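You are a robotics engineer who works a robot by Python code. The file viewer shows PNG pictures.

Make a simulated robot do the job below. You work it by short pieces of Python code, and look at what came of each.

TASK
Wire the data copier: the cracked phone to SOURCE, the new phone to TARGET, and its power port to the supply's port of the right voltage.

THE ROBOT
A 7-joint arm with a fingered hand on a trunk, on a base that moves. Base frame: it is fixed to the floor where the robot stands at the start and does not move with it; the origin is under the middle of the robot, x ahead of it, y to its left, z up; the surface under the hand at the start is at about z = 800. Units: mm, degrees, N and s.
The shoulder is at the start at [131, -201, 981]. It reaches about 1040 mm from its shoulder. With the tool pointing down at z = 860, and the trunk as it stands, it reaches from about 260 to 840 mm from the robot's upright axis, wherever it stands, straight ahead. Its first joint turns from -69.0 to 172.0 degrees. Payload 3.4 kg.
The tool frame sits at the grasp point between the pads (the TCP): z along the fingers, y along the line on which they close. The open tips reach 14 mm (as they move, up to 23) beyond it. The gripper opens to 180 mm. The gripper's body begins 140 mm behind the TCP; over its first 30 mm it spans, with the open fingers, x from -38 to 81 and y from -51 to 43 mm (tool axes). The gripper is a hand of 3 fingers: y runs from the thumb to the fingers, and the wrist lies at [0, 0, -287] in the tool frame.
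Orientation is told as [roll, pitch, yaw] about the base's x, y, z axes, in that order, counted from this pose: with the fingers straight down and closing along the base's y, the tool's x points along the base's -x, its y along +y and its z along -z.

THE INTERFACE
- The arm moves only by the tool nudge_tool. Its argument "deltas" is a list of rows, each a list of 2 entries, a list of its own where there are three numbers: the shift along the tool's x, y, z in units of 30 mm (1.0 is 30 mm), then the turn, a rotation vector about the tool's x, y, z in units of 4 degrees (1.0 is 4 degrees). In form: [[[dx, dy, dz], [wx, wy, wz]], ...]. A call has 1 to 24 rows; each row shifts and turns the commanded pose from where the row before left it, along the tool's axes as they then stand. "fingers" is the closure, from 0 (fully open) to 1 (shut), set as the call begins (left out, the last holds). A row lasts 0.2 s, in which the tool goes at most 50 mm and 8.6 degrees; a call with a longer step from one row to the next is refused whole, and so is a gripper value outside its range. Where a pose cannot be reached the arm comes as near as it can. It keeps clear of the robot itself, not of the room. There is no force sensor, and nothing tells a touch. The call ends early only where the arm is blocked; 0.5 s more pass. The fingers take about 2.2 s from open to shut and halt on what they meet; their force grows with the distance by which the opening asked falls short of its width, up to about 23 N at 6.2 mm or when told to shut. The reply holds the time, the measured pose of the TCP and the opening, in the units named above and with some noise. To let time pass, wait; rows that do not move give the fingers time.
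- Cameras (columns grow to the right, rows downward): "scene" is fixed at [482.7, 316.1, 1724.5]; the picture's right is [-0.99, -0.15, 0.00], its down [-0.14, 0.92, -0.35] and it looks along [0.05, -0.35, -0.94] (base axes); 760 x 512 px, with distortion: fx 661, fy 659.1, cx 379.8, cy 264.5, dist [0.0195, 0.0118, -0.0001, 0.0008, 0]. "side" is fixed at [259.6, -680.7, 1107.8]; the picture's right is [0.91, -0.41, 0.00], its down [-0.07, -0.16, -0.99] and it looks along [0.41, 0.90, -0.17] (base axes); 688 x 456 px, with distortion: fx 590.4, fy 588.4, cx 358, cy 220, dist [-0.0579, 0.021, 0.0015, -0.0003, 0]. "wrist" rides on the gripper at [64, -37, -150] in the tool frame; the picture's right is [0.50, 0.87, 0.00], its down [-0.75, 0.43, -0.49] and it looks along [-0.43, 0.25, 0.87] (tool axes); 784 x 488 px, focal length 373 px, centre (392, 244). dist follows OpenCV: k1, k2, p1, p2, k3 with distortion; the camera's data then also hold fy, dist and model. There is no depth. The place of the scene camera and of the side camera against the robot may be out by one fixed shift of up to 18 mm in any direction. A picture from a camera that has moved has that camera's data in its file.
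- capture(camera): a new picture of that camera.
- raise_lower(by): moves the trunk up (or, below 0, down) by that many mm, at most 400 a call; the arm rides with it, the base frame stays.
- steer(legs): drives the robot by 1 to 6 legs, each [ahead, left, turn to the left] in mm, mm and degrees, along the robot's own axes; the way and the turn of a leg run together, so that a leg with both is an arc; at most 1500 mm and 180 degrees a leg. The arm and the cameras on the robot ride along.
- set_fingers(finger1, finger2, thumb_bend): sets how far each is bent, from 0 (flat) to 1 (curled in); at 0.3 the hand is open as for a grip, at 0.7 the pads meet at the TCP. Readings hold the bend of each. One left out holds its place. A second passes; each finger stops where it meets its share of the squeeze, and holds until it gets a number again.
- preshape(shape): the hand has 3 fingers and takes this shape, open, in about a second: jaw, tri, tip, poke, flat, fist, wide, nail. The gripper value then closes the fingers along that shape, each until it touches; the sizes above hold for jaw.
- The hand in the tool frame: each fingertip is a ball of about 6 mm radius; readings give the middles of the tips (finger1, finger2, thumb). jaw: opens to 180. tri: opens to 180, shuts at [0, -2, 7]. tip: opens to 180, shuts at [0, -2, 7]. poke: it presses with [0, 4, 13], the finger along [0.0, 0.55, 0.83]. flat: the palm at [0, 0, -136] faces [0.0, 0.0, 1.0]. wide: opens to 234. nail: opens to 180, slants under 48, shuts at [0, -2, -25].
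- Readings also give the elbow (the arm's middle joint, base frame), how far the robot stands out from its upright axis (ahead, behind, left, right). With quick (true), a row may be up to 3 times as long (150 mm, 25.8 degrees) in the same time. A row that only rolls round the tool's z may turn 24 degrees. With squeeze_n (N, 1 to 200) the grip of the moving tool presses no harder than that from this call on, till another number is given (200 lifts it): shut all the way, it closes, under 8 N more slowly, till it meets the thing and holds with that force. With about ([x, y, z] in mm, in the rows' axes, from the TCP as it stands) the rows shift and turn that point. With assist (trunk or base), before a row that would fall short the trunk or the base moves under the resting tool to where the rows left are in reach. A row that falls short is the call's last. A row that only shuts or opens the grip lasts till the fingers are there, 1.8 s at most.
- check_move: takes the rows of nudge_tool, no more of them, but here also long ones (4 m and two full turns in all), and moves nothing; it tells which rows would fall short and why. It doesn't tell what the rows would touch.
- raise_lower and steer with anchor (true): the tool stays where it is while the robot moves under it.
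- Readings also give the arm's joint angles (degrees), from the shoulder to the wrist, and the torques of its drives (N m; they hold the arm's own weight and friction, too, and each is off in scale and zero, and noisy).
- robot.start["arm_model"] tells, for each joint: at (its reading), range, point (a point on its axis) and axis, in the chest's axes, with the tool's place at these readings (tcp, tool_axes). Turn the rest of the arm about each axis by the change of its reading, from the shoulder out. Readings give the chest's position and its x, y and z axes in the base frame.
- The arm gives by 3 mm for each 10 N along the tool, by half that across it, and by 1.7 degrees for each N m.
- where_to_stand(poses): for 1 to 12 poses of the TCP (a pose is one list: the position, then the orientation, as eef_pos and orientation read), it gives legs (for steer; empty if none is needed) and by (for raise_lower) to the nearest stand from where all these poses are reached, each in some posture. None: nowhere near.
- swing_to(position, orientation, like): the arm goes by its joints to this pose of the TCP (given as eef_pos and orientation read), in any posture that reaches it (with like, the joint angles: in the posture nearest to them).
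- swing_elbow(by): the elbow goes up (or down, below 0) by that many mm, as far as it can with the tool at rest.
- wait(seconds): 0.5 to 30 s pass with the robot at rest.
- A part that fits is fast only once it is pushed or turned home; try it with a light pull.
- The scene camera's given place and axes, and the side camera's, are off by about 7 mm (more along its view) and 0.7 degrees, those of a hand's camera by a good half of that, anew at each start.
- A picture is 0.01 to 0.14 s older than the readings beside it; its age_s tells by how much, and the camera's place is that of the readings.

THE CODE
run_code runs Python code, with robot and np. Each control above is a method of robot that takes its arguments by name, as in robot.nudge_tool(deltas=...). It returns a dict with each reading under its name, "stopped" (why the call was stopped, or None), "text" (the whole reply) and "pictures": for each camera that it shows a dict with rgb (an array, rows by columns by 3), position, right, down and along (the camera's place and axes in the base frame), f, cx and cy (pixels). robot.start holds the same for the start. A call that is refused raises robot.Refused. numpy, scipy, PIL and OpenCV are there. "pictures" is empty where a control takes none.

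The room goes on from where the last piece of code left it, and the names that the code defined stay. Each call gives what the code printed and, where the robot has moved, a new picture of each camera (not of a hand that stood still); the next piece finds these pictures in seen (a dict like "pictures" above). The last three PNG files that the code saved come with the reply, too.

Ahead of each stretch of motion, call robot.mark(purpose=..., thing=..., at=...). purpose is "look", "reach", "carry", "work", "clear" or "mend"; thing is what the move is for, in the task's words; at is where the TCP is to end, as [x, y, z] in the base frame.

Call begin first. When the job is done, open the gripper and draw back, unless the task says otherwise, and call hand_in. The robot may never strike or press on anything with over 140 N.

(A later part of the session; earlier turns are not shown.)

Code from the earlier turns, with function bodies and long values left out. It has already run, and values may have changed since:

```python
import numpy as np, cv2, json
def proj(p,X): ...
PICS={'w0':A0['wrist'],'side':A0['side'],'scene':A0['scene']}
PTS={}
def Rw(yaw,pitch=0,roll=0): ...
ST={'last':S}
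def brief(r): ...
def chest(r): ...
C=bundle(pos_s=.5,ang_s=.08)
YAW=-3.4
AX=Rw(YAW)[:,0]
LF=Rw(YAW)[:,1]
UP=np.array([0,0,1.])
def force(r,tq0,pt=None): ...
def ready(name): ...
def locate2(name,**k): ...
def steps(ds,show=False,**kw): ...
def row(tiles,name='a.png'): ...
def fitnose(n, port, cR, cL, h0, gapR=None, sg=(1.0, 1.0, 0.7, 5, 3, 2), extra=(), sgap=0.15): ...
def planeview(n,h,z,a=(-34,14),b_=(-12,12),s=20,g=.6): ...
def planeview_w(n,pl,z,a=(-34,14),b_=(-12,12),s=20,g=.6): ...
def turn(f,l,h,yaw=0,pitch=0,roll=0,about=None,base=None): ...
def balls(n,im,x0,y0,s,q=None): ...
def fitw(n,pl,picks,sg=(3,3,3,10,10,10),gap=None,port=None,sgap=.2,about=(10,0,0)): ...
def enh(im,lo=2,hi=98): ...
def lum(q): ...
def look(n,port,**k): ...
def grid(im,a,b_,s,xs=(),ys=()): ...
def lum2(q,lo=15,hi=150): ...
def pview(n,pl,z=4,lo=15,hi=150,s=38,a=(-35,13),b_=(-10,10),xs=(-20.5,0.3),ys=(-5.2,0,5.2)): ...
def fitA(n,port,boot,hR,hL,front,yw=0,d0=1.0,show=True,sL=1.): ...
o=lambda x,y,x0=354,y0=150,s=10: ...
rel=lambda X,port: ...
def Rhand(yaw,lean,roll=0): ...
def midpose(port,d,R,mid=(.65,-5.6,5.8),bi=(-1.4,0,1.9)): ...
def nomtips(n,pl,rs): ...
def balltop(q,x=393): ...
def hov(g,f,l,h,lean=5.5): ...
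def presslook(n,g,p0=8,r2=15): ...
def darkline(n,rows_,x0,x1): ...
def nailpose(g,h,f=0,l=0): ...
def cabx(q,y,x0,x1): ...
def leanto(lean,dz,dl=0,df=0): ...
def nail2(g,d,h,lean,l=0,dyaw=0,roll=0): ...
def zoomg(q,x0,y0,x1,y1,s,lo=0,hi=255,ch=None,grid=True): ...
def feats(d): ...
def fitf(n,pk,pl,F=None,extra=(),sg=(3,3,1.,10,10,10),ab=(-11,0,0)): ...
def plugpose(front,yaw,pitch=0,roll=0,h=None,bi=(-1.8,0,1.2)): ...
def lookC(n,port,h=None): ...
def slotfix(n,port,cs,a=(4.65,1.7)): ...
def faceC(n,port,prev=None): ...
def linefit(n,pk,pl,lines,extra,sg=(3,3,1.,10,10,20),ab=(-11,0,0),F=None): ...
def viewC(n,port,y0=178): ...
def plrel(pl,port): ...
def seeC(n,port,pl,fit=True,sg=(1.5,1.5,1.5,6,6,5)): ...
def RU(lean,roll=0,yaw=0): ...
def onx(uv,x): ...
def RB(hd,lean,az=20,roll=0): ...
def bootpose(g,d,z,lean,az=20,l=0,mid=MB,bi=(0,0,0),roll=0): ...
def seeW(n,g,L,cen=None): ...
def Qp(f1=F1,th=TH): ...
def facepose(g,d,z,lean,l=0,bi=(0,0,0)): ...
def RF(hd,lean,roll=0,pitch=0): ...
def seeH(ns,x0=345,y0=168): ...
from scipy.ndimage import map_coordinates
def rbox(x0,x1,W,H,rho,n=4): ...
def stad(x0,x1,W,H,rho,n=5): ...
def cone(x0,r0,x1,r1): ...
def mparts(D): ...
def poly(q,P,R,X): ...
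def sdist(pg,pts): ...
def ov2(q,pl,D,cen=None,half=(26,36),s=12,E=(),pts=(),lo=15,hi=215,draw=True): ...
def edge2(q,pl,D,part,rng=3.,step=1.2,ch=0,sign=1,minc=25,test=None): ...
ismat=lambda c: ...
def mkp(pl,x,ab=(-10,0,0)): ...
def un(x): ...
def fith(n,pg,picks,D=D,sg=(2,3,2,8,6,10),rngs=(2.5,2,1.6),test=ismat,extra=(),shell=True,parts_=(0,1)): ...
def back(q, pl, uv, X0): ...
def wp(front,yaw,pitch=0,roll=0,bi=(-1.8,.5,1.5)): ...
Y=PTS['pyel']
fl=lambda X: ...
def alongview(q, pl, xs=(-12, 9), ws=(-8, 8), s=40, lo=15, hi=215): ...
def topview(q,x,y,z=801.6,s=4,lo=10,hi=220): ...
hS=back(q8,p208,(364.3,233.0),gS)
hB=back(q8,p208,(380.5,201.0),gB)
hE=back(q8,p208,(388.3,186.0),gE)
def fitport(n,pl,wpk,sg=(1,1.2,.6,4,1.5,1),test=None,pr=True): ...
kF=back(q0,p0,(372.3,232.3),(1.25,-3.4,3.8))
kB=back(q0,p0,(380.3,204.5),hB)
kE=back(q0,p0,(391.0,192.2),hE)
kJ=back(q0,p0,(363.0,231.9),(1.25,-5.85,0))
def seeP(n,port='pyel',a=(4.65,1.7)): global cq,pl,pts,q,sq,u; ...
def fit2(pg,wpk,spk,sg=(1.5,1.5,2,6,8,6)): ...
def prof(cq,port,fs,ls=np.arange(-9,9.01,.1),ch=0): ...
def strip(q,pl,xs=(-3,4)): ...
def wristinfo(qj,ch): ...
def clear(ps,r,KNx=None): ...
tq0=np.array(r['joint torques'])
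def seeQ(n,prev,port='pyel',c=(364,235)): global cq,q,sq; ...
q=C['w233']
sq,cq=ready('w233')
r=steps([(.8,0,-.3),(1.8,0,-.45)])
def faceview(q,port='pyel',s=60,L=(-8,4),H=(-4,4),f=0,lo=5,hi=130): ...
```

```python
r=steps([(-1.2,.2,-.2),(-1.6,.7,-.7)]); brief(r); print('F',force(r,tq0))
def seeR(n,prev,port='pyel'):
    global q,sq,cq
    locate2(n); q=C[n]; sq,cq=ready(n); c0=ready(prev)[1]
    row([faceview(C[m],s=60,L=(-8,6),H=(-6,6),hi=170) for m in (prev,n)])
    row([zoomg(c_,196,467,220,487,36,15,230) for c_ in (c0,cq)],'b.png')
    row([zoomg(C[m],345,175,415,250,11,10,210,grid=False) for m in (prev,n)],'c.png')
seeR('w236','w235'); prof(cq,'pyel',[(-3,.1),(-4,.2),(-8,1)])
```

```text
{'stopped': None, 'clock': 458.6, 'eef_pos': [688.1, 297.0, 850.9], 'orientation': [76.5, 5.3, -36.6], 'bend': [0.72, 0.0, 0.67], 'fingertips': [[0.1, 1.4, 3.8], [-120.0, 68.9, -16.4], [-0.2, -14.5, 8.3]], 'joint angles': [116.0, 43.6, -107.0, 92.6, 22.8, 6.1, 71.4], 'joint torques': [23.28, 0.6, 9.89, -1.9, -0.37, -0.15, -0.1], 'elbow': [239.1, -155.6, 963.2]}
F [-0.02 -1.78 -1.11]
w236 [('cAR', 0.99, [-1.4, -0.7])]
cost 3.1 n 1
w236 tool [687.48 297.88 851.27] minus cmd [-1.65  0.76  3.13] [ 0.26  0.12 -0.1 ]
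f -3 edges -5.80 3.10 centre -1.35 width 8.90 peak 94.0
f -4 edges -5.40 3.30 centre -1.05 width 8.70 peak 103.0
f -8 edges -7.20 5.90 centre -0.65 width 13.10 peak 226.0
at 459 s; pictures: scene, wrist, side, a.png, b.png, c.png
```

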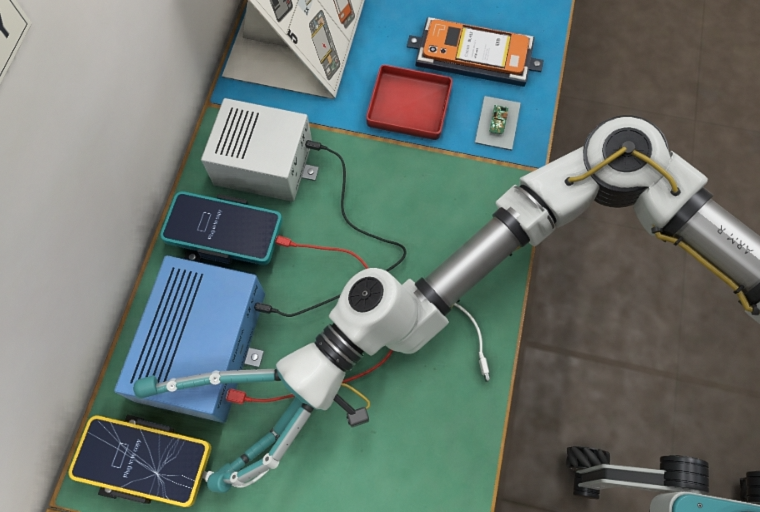

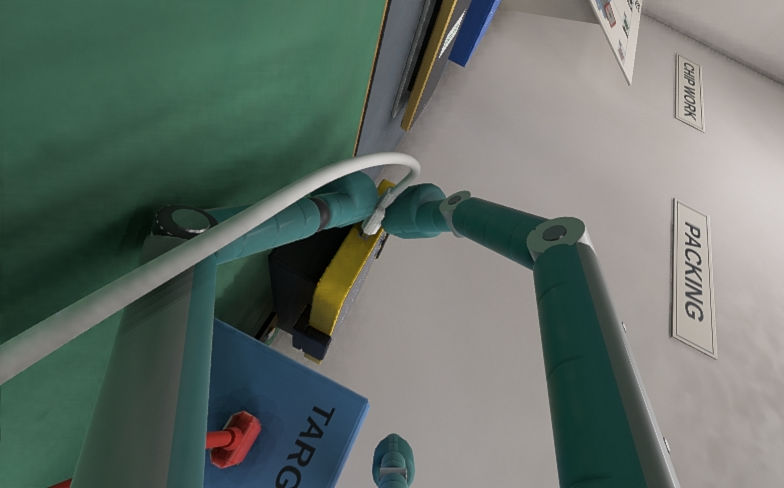

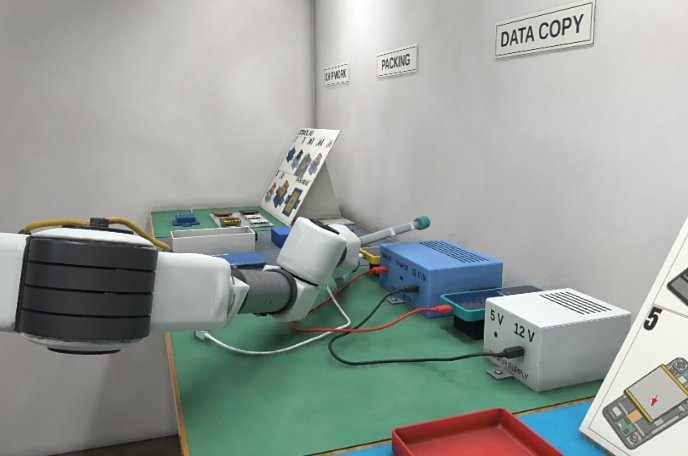

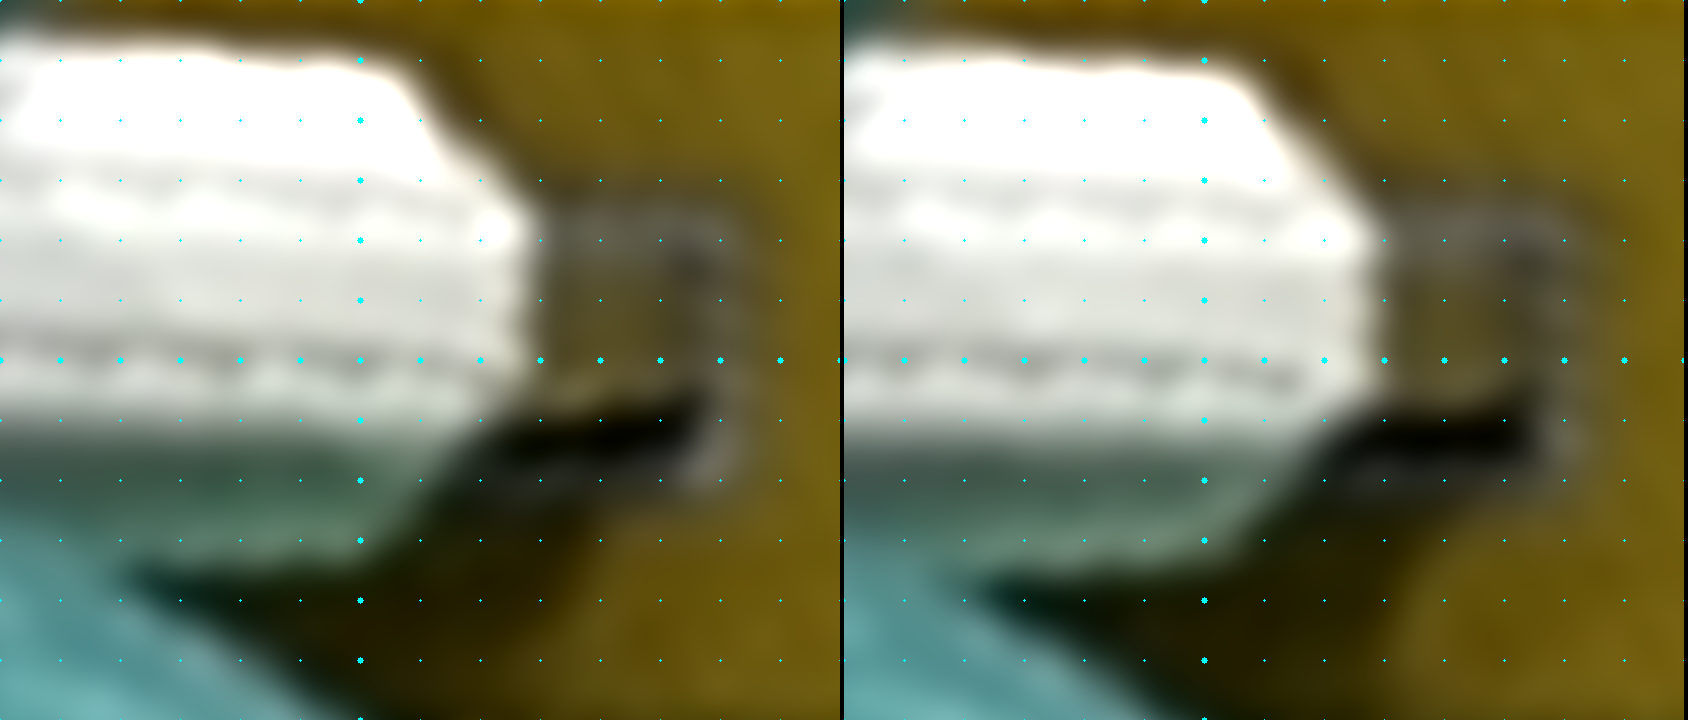

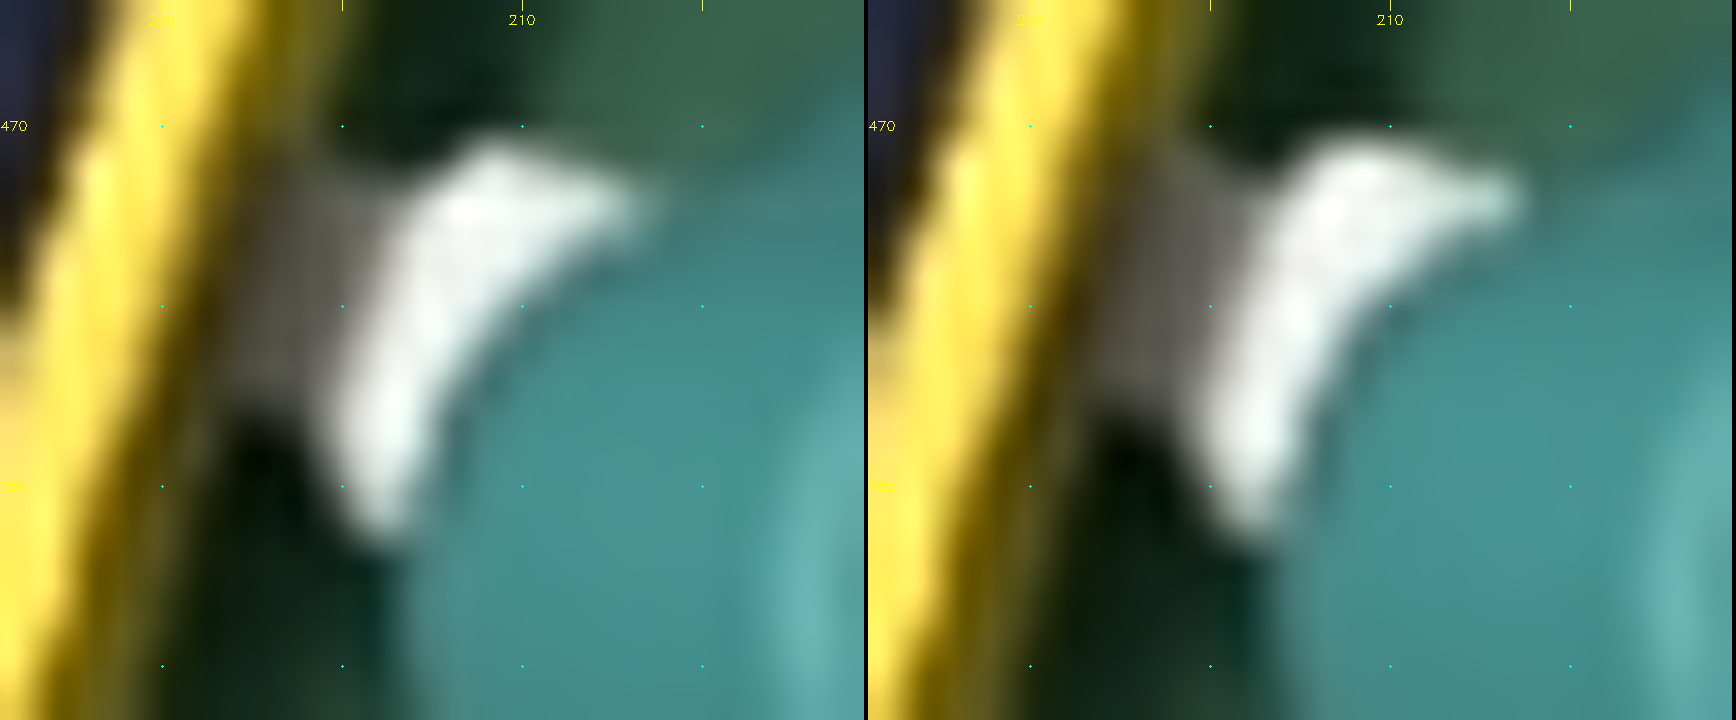

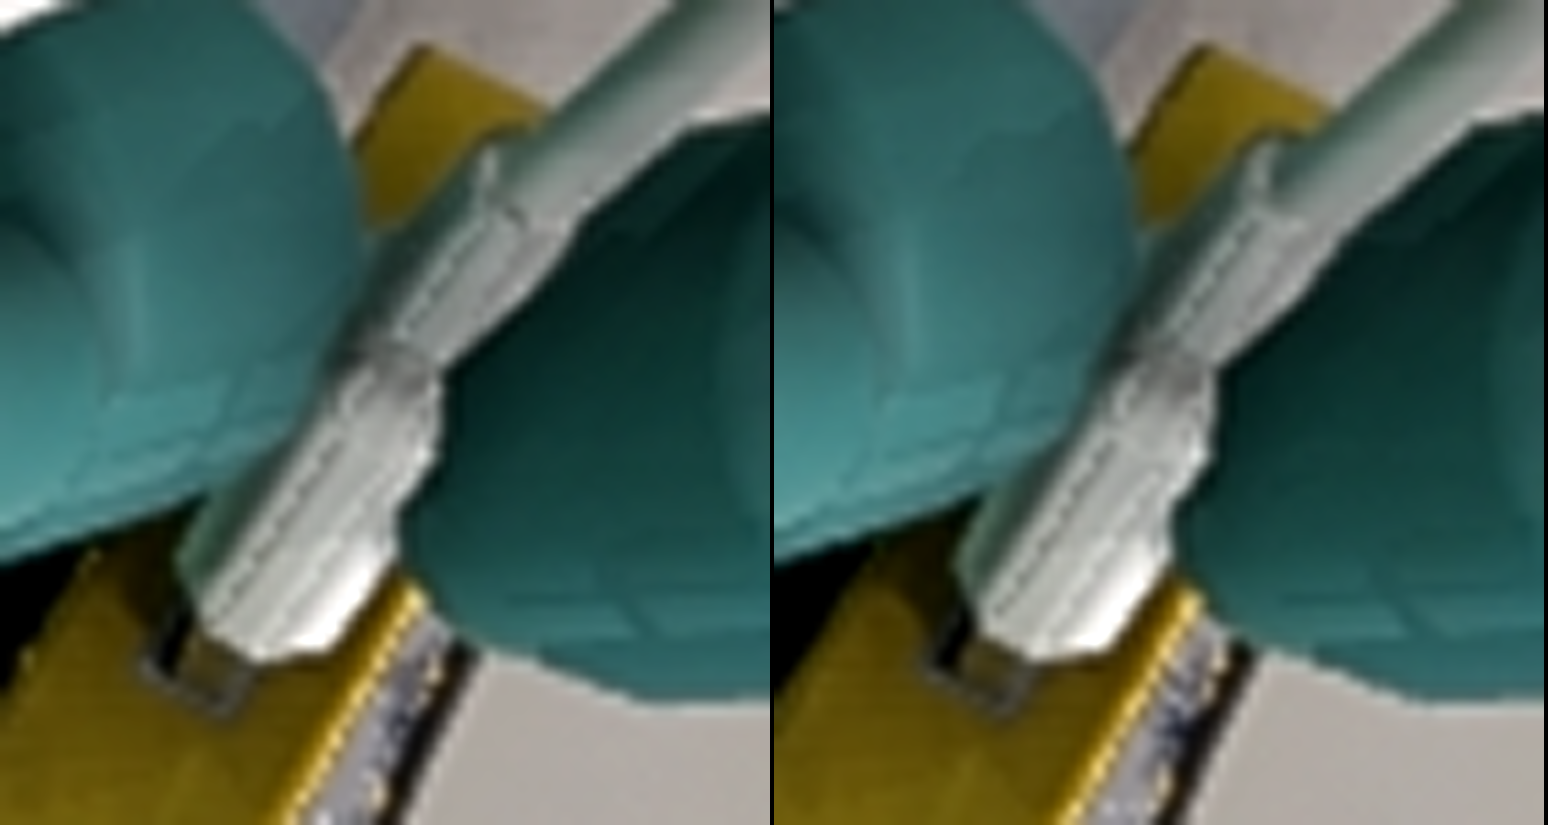

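```python
r=steps([(-.3,.4,-.35),(-.3,.8,-.7),(-.3,.8,-.7)]); brief(r); print('F',force(r,tq0))
seeR('w237','w236'); prof(cq,'pyel',[(-3,.1),(-4,.2),(-8,1)])
```

```text
{'stopped': None, 'clock': 459.5, 'eef_pos': [686.6, 297.1, 849.6], 'orientation': [76.5, 5.4, -36.8], 'bend': [0.72, 0.0, 0.67], 'fingertips': [[0.1, 1.4, 3.8], [-120.0, 68.9, -16.4], [-0.2, -14.5, 8.3]], 'joint angles': [115.5, 43.6, -106.5, 92.8, 22.7, 5.7, 71.1], 'joint torques': [22.85, -0.98, 10.25, -1.04, -0.4, 0.31, -0.08], 'elbow': [241.4, -159.5, 959.8]}
F [-0.42  0.16 -0.9 ]
w237 [('cAR', 0.98, [-1.1, -0.6])]
cost 2.0 n 1
w237 tool [685.92 298.54 850.35] minus cmd [-2.95  0.61  2.91] [ 0.26  0.12 -0.25]
f -3 edges -5.20 3.20 centre -1.00 width 8.40 peak 107.0
f -4 edges -5.20 3.30 centre -0.95 width 8.50 peak 114.0
f -8 edges -7.10 5.80 centre -0.65 width 12.90 peak 233.0
at 460 s; pictures: scene, wrist, side, a.png, b.png, c.png
```

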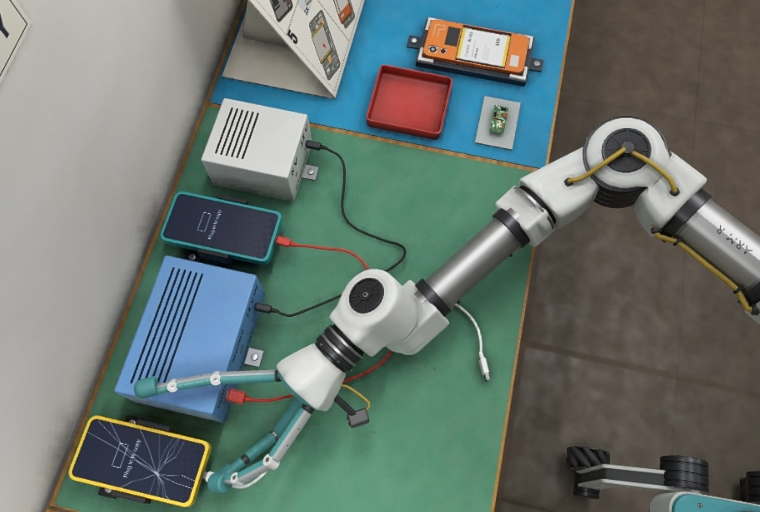

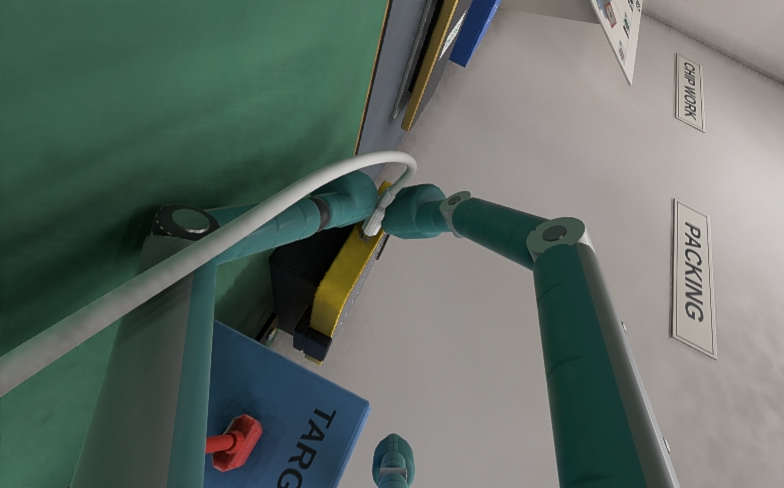

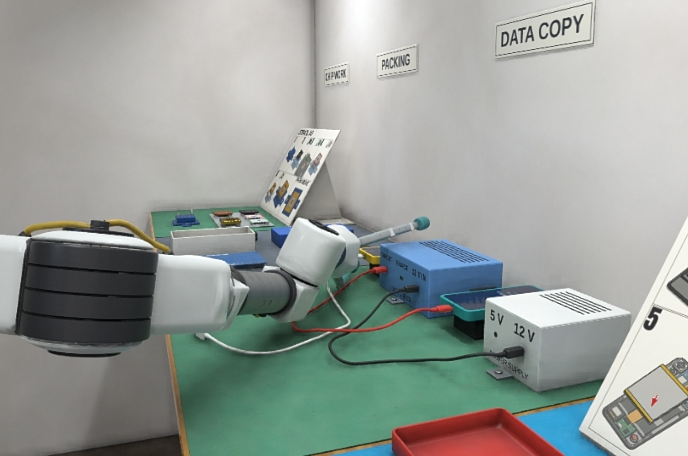

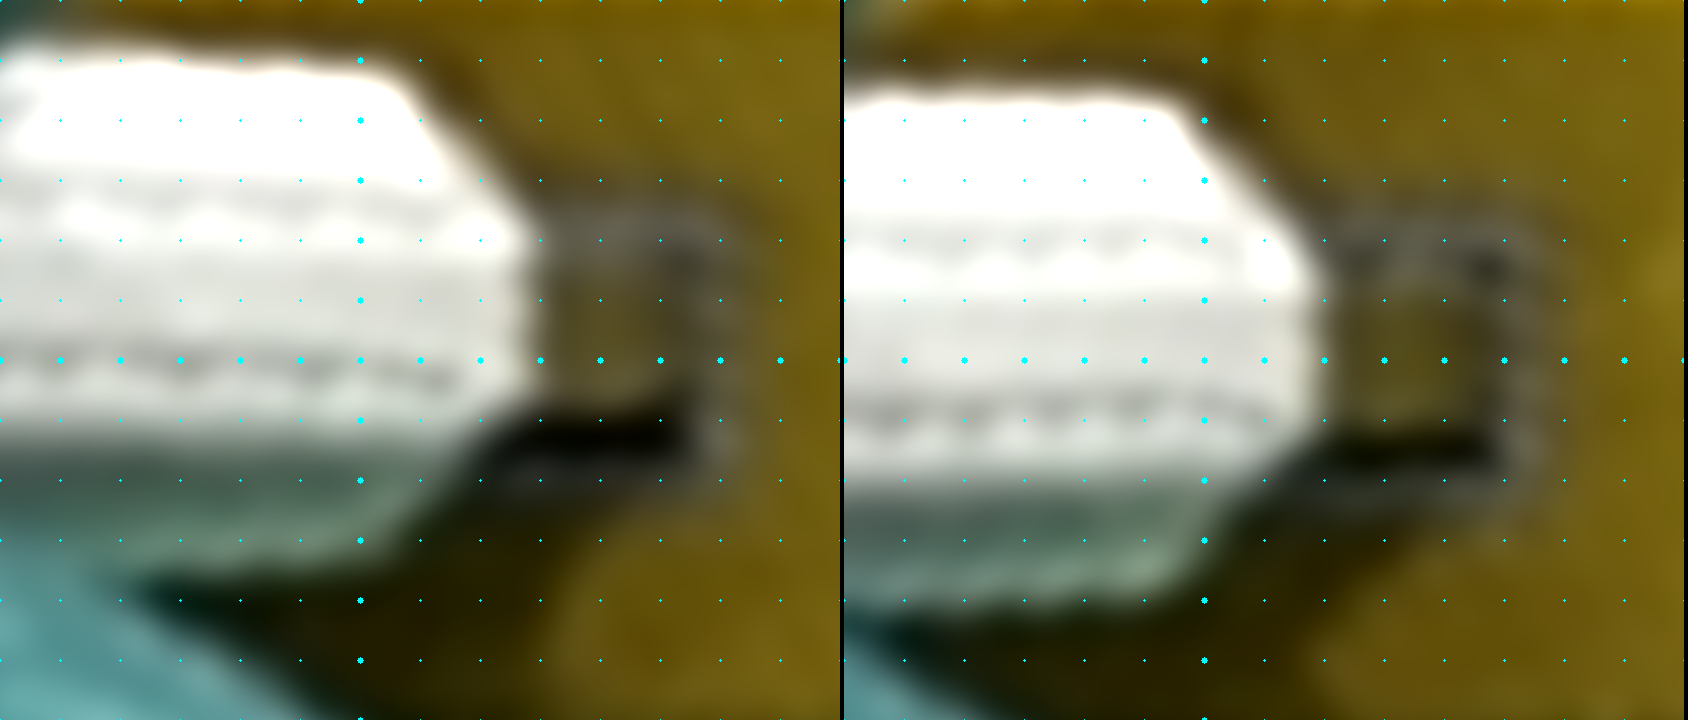

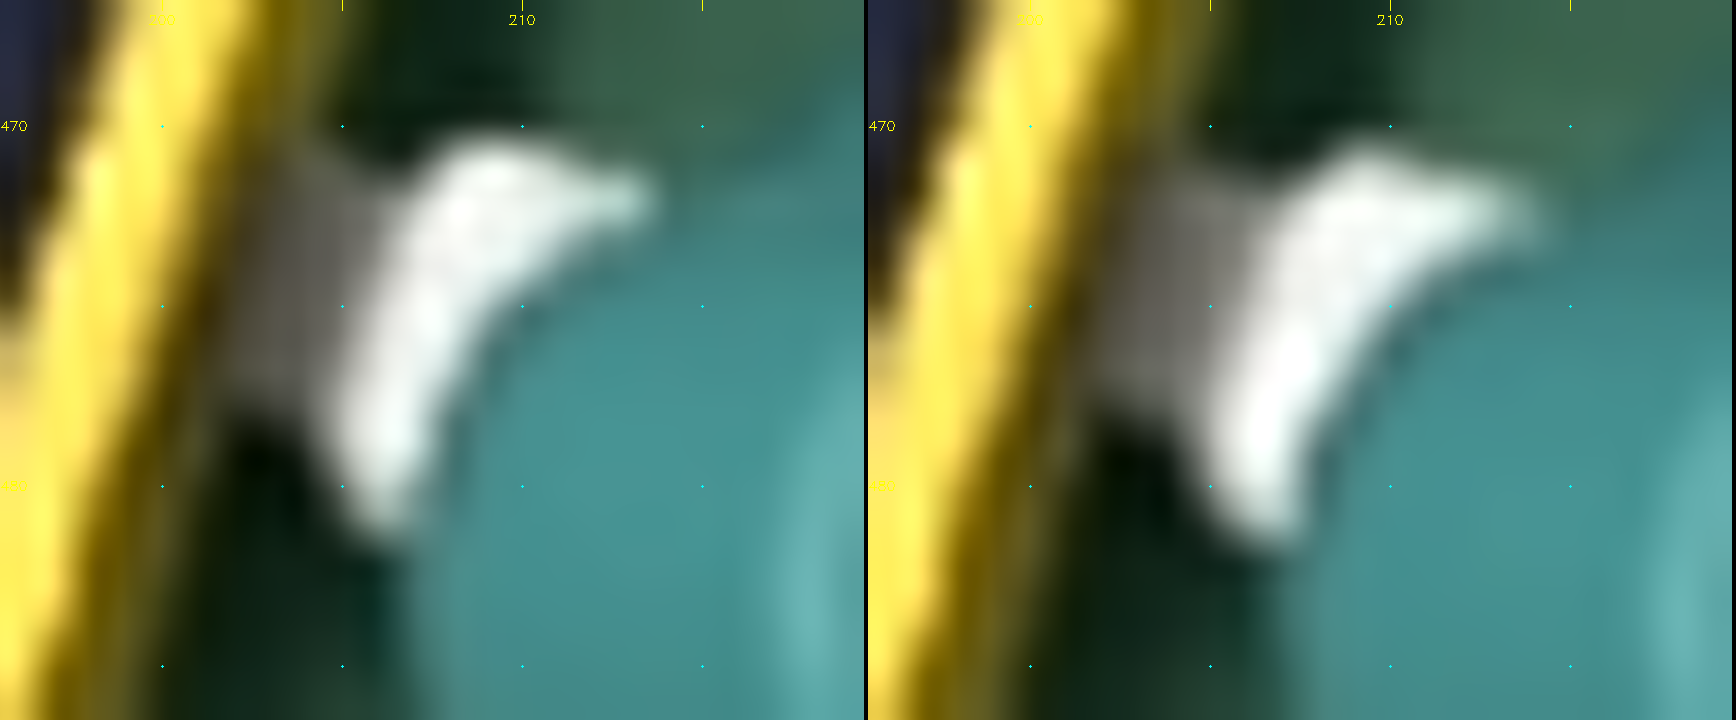

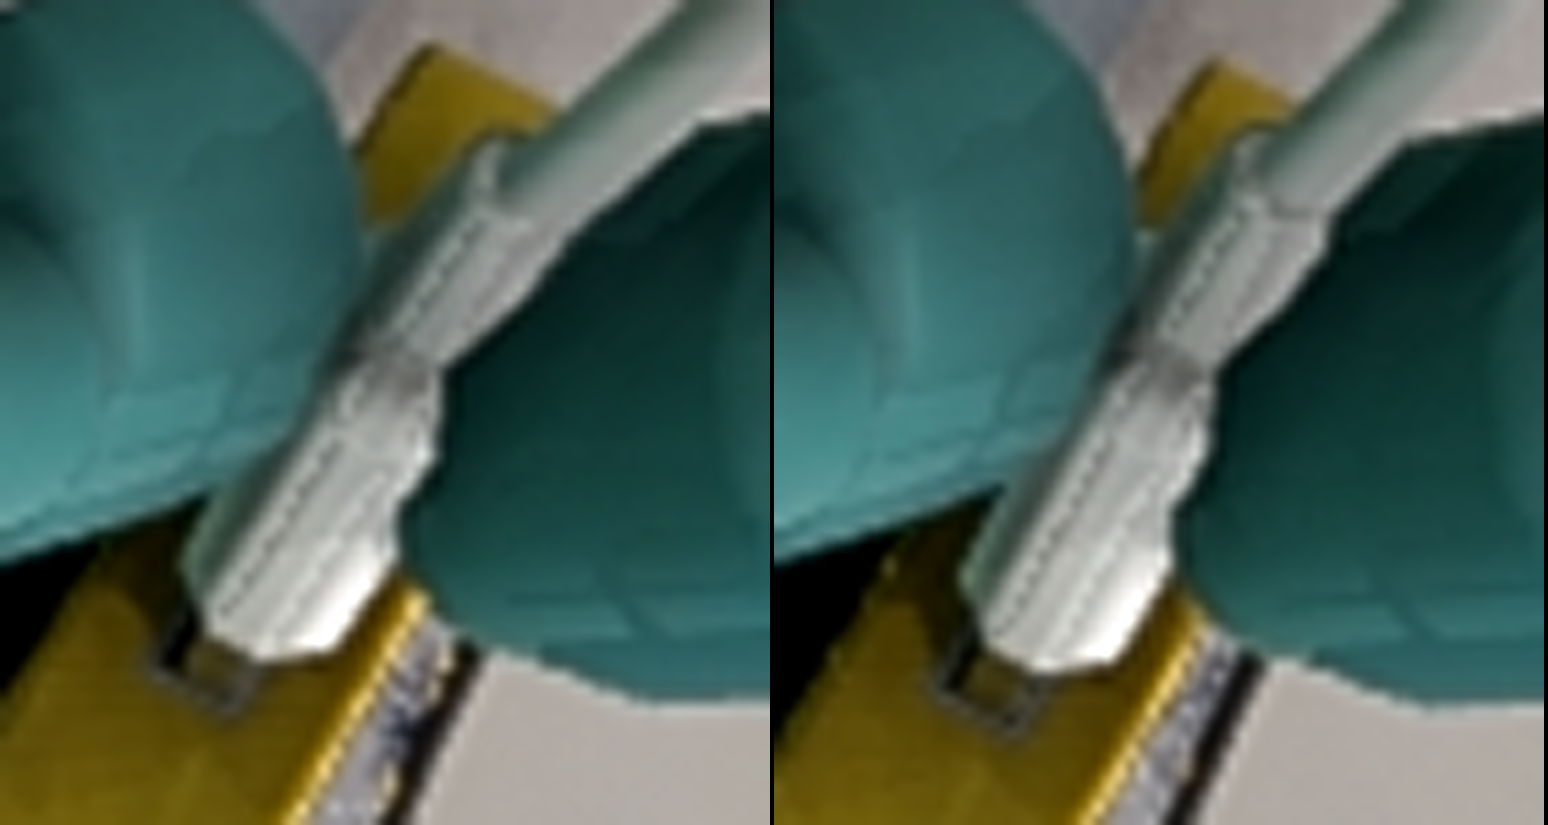

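```python
r=steps([(1.2,.15,-.15),(2.4,.35,-.3),(3.2,.45,-.35)]); brief(r); print('F',force(r,tq0))
seeR('w238','w237'); prof(cq,'pyel',[(-3,.1),(-7,1)])
```

```text
{'stopped': None, 'clock': 460.5, 'eef_pos': [689.8, 298.1, 848.1], 'orientation': [76.4, 5.5, -36.5], 'bend': [0.71, 0.0, 0.69], 'fingertips': [[1.9, 5.0, 3.9], [-120.0, 68.9, -16.4], [-0.4, -11.5, 6.8]], 'joint angles': [115.7, 43.1, -107.0, 91.9, 22.9, 6.5, 71.2], 'joint torques': [25.17, 0.75, 10.96, -3.98, -0.09, -0.55, -0.12], 'elbow': [241.1, -157.1, 959.5]}
F [ 3.56 -1.24  0.67]
w238 []
w238 tool [688.47 298.05 847.19] minus cmd [-3.63 -0.14  0.1 ] [ 0.25  0.33 -0.04]
f -3 edges -5.00 3.70 centre -0.65 width 8.70 peak 86.0
f -7 edges -4.70 6.50 centre 0.90 width 11.20 peak 223.0
at 461 s; pictures: scene, wrist, side, a.png, b.png, c.png
```

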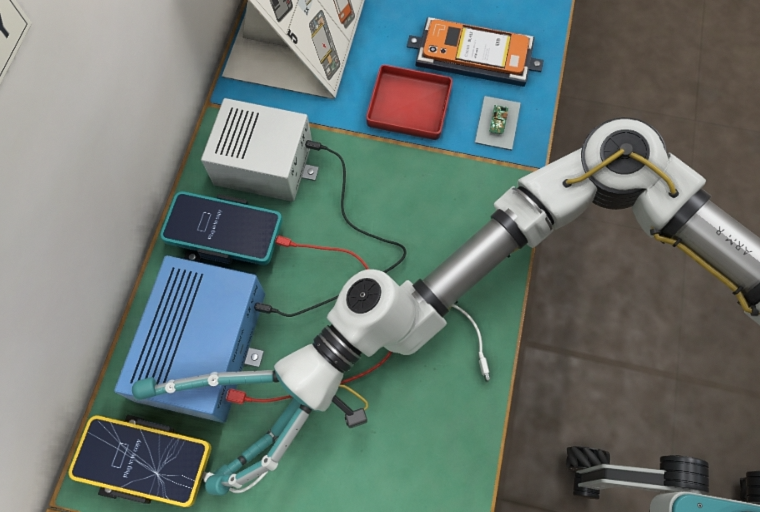

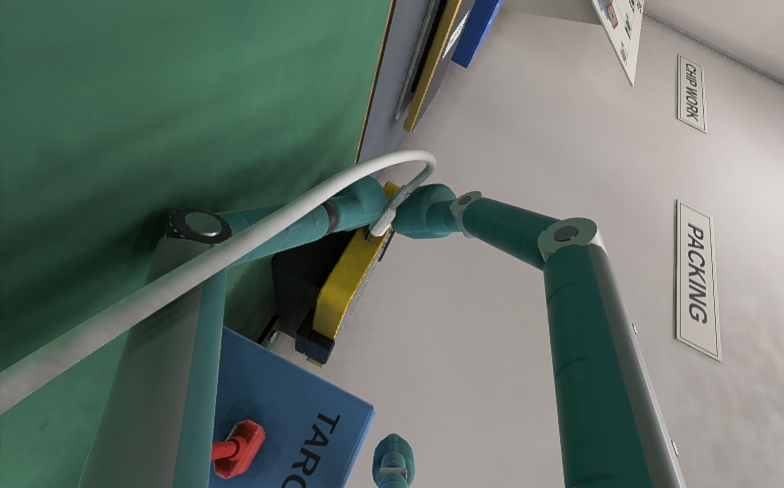

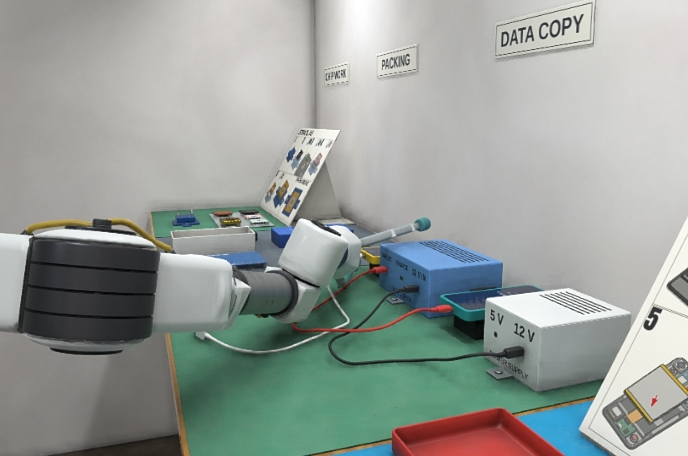

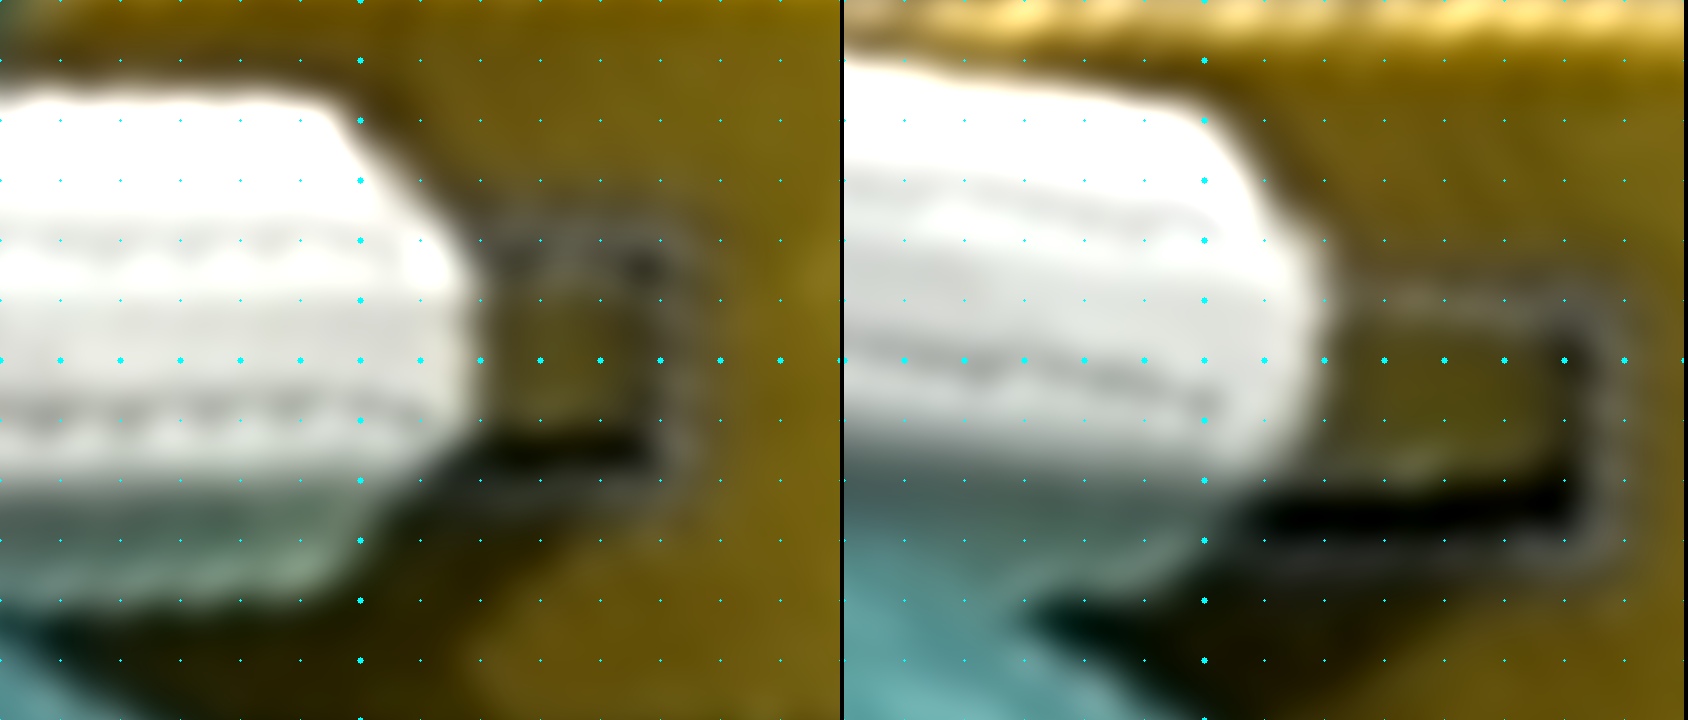

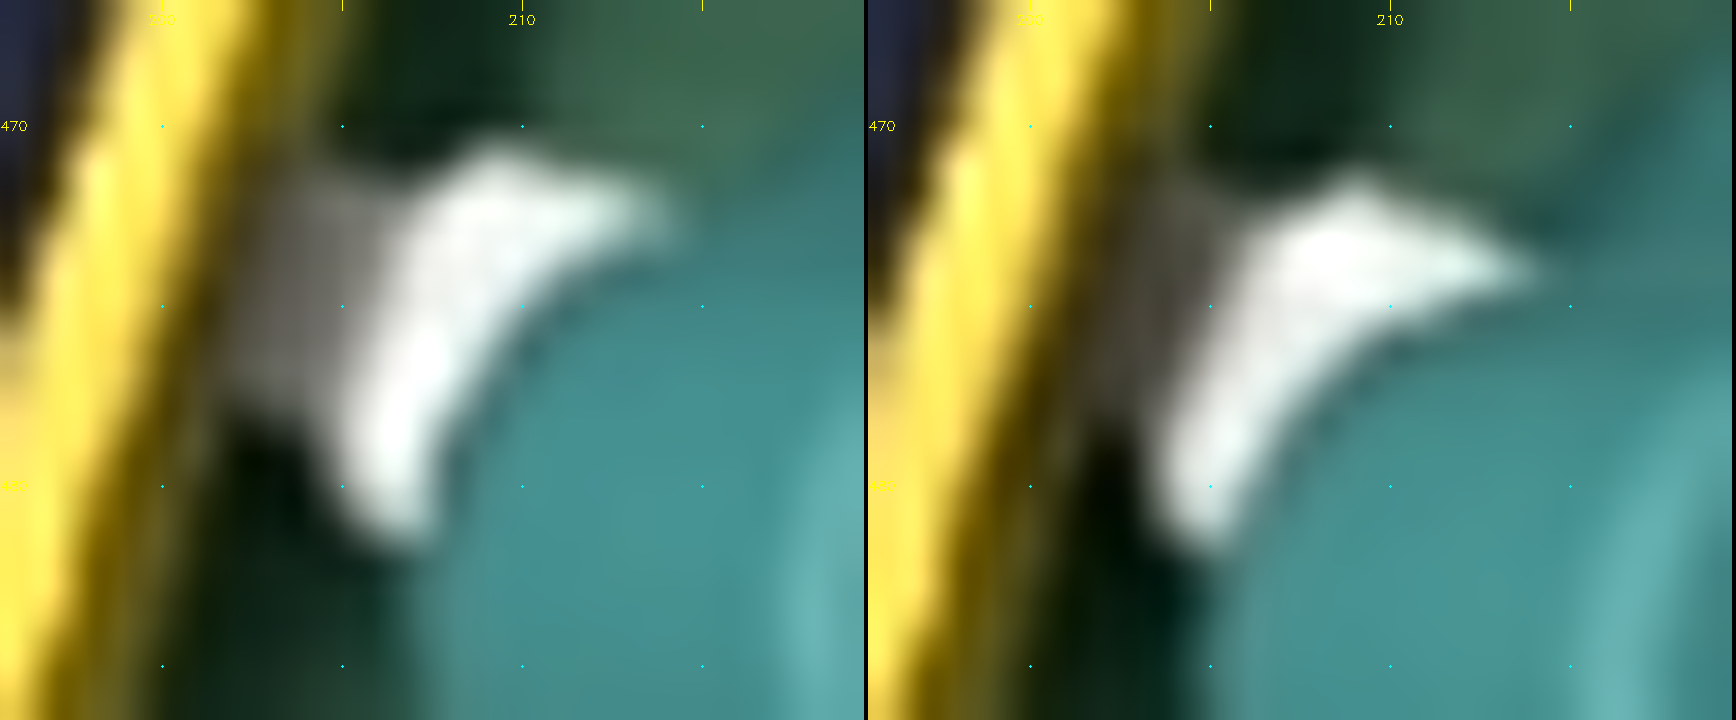

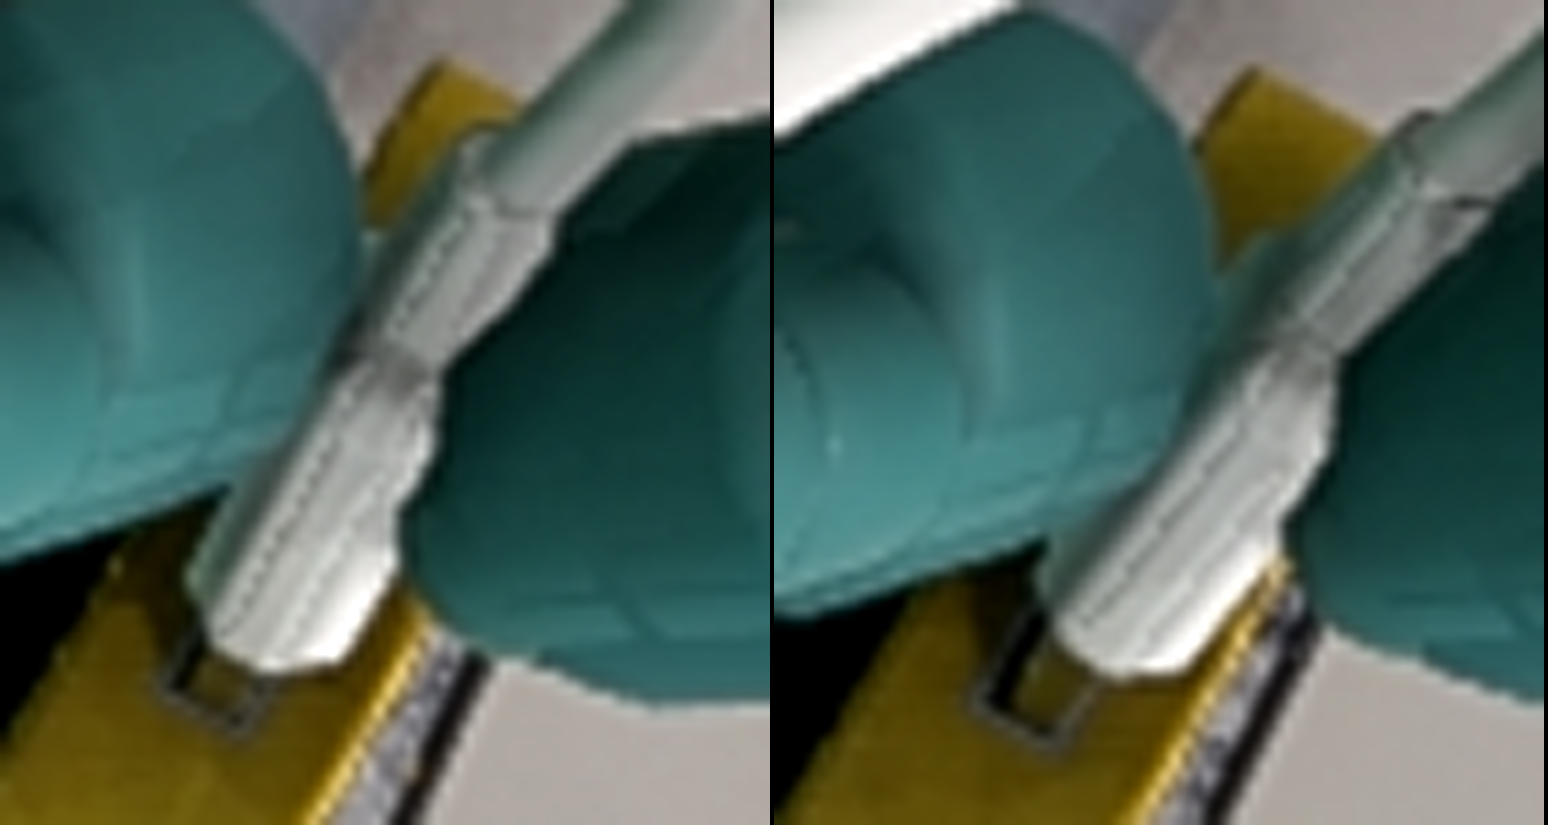

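```python
print(kF,kB,kE,kJ,hS,hB,hE)
row([zoomg(C['w238'],355,180,420,250,14,10,230),zoomg(C['w238'],358,222,388,248,34,5,150)])
row([zoomg(cq,196,464,232,498,28,15,230)],'b.png')
print(PICS['w238']['tips'], PICS['w237']['tips']); print(ST['cmd'][0], wristinfo(r['joint angles'],chest(r))[0])
```

```text
[ 1.11 -3.19  3.72] [-19.94  -3.18  -0.64] [-29.17  -2.07   0.25] [ 1.21 -5.78 -0.28] [ 6.48 -4.04 -0.14] [-19.82  -3.34  -0.27] [-29.18  -2.02  -0.3 ]
[[   1.9    5.     3.9]
 [-120.    68.9  -16.4]
 [  -0.4  -11.5    6.8]] [[   0.1    1.4    3.8]
 [-120.    68.9  -16.4]
 [  -0.2  -14.5    8.3]]
[692.1  298.2  847.09] [493.54  77.45 860.69]
at 461 s; pictures: a.png, b.png
```

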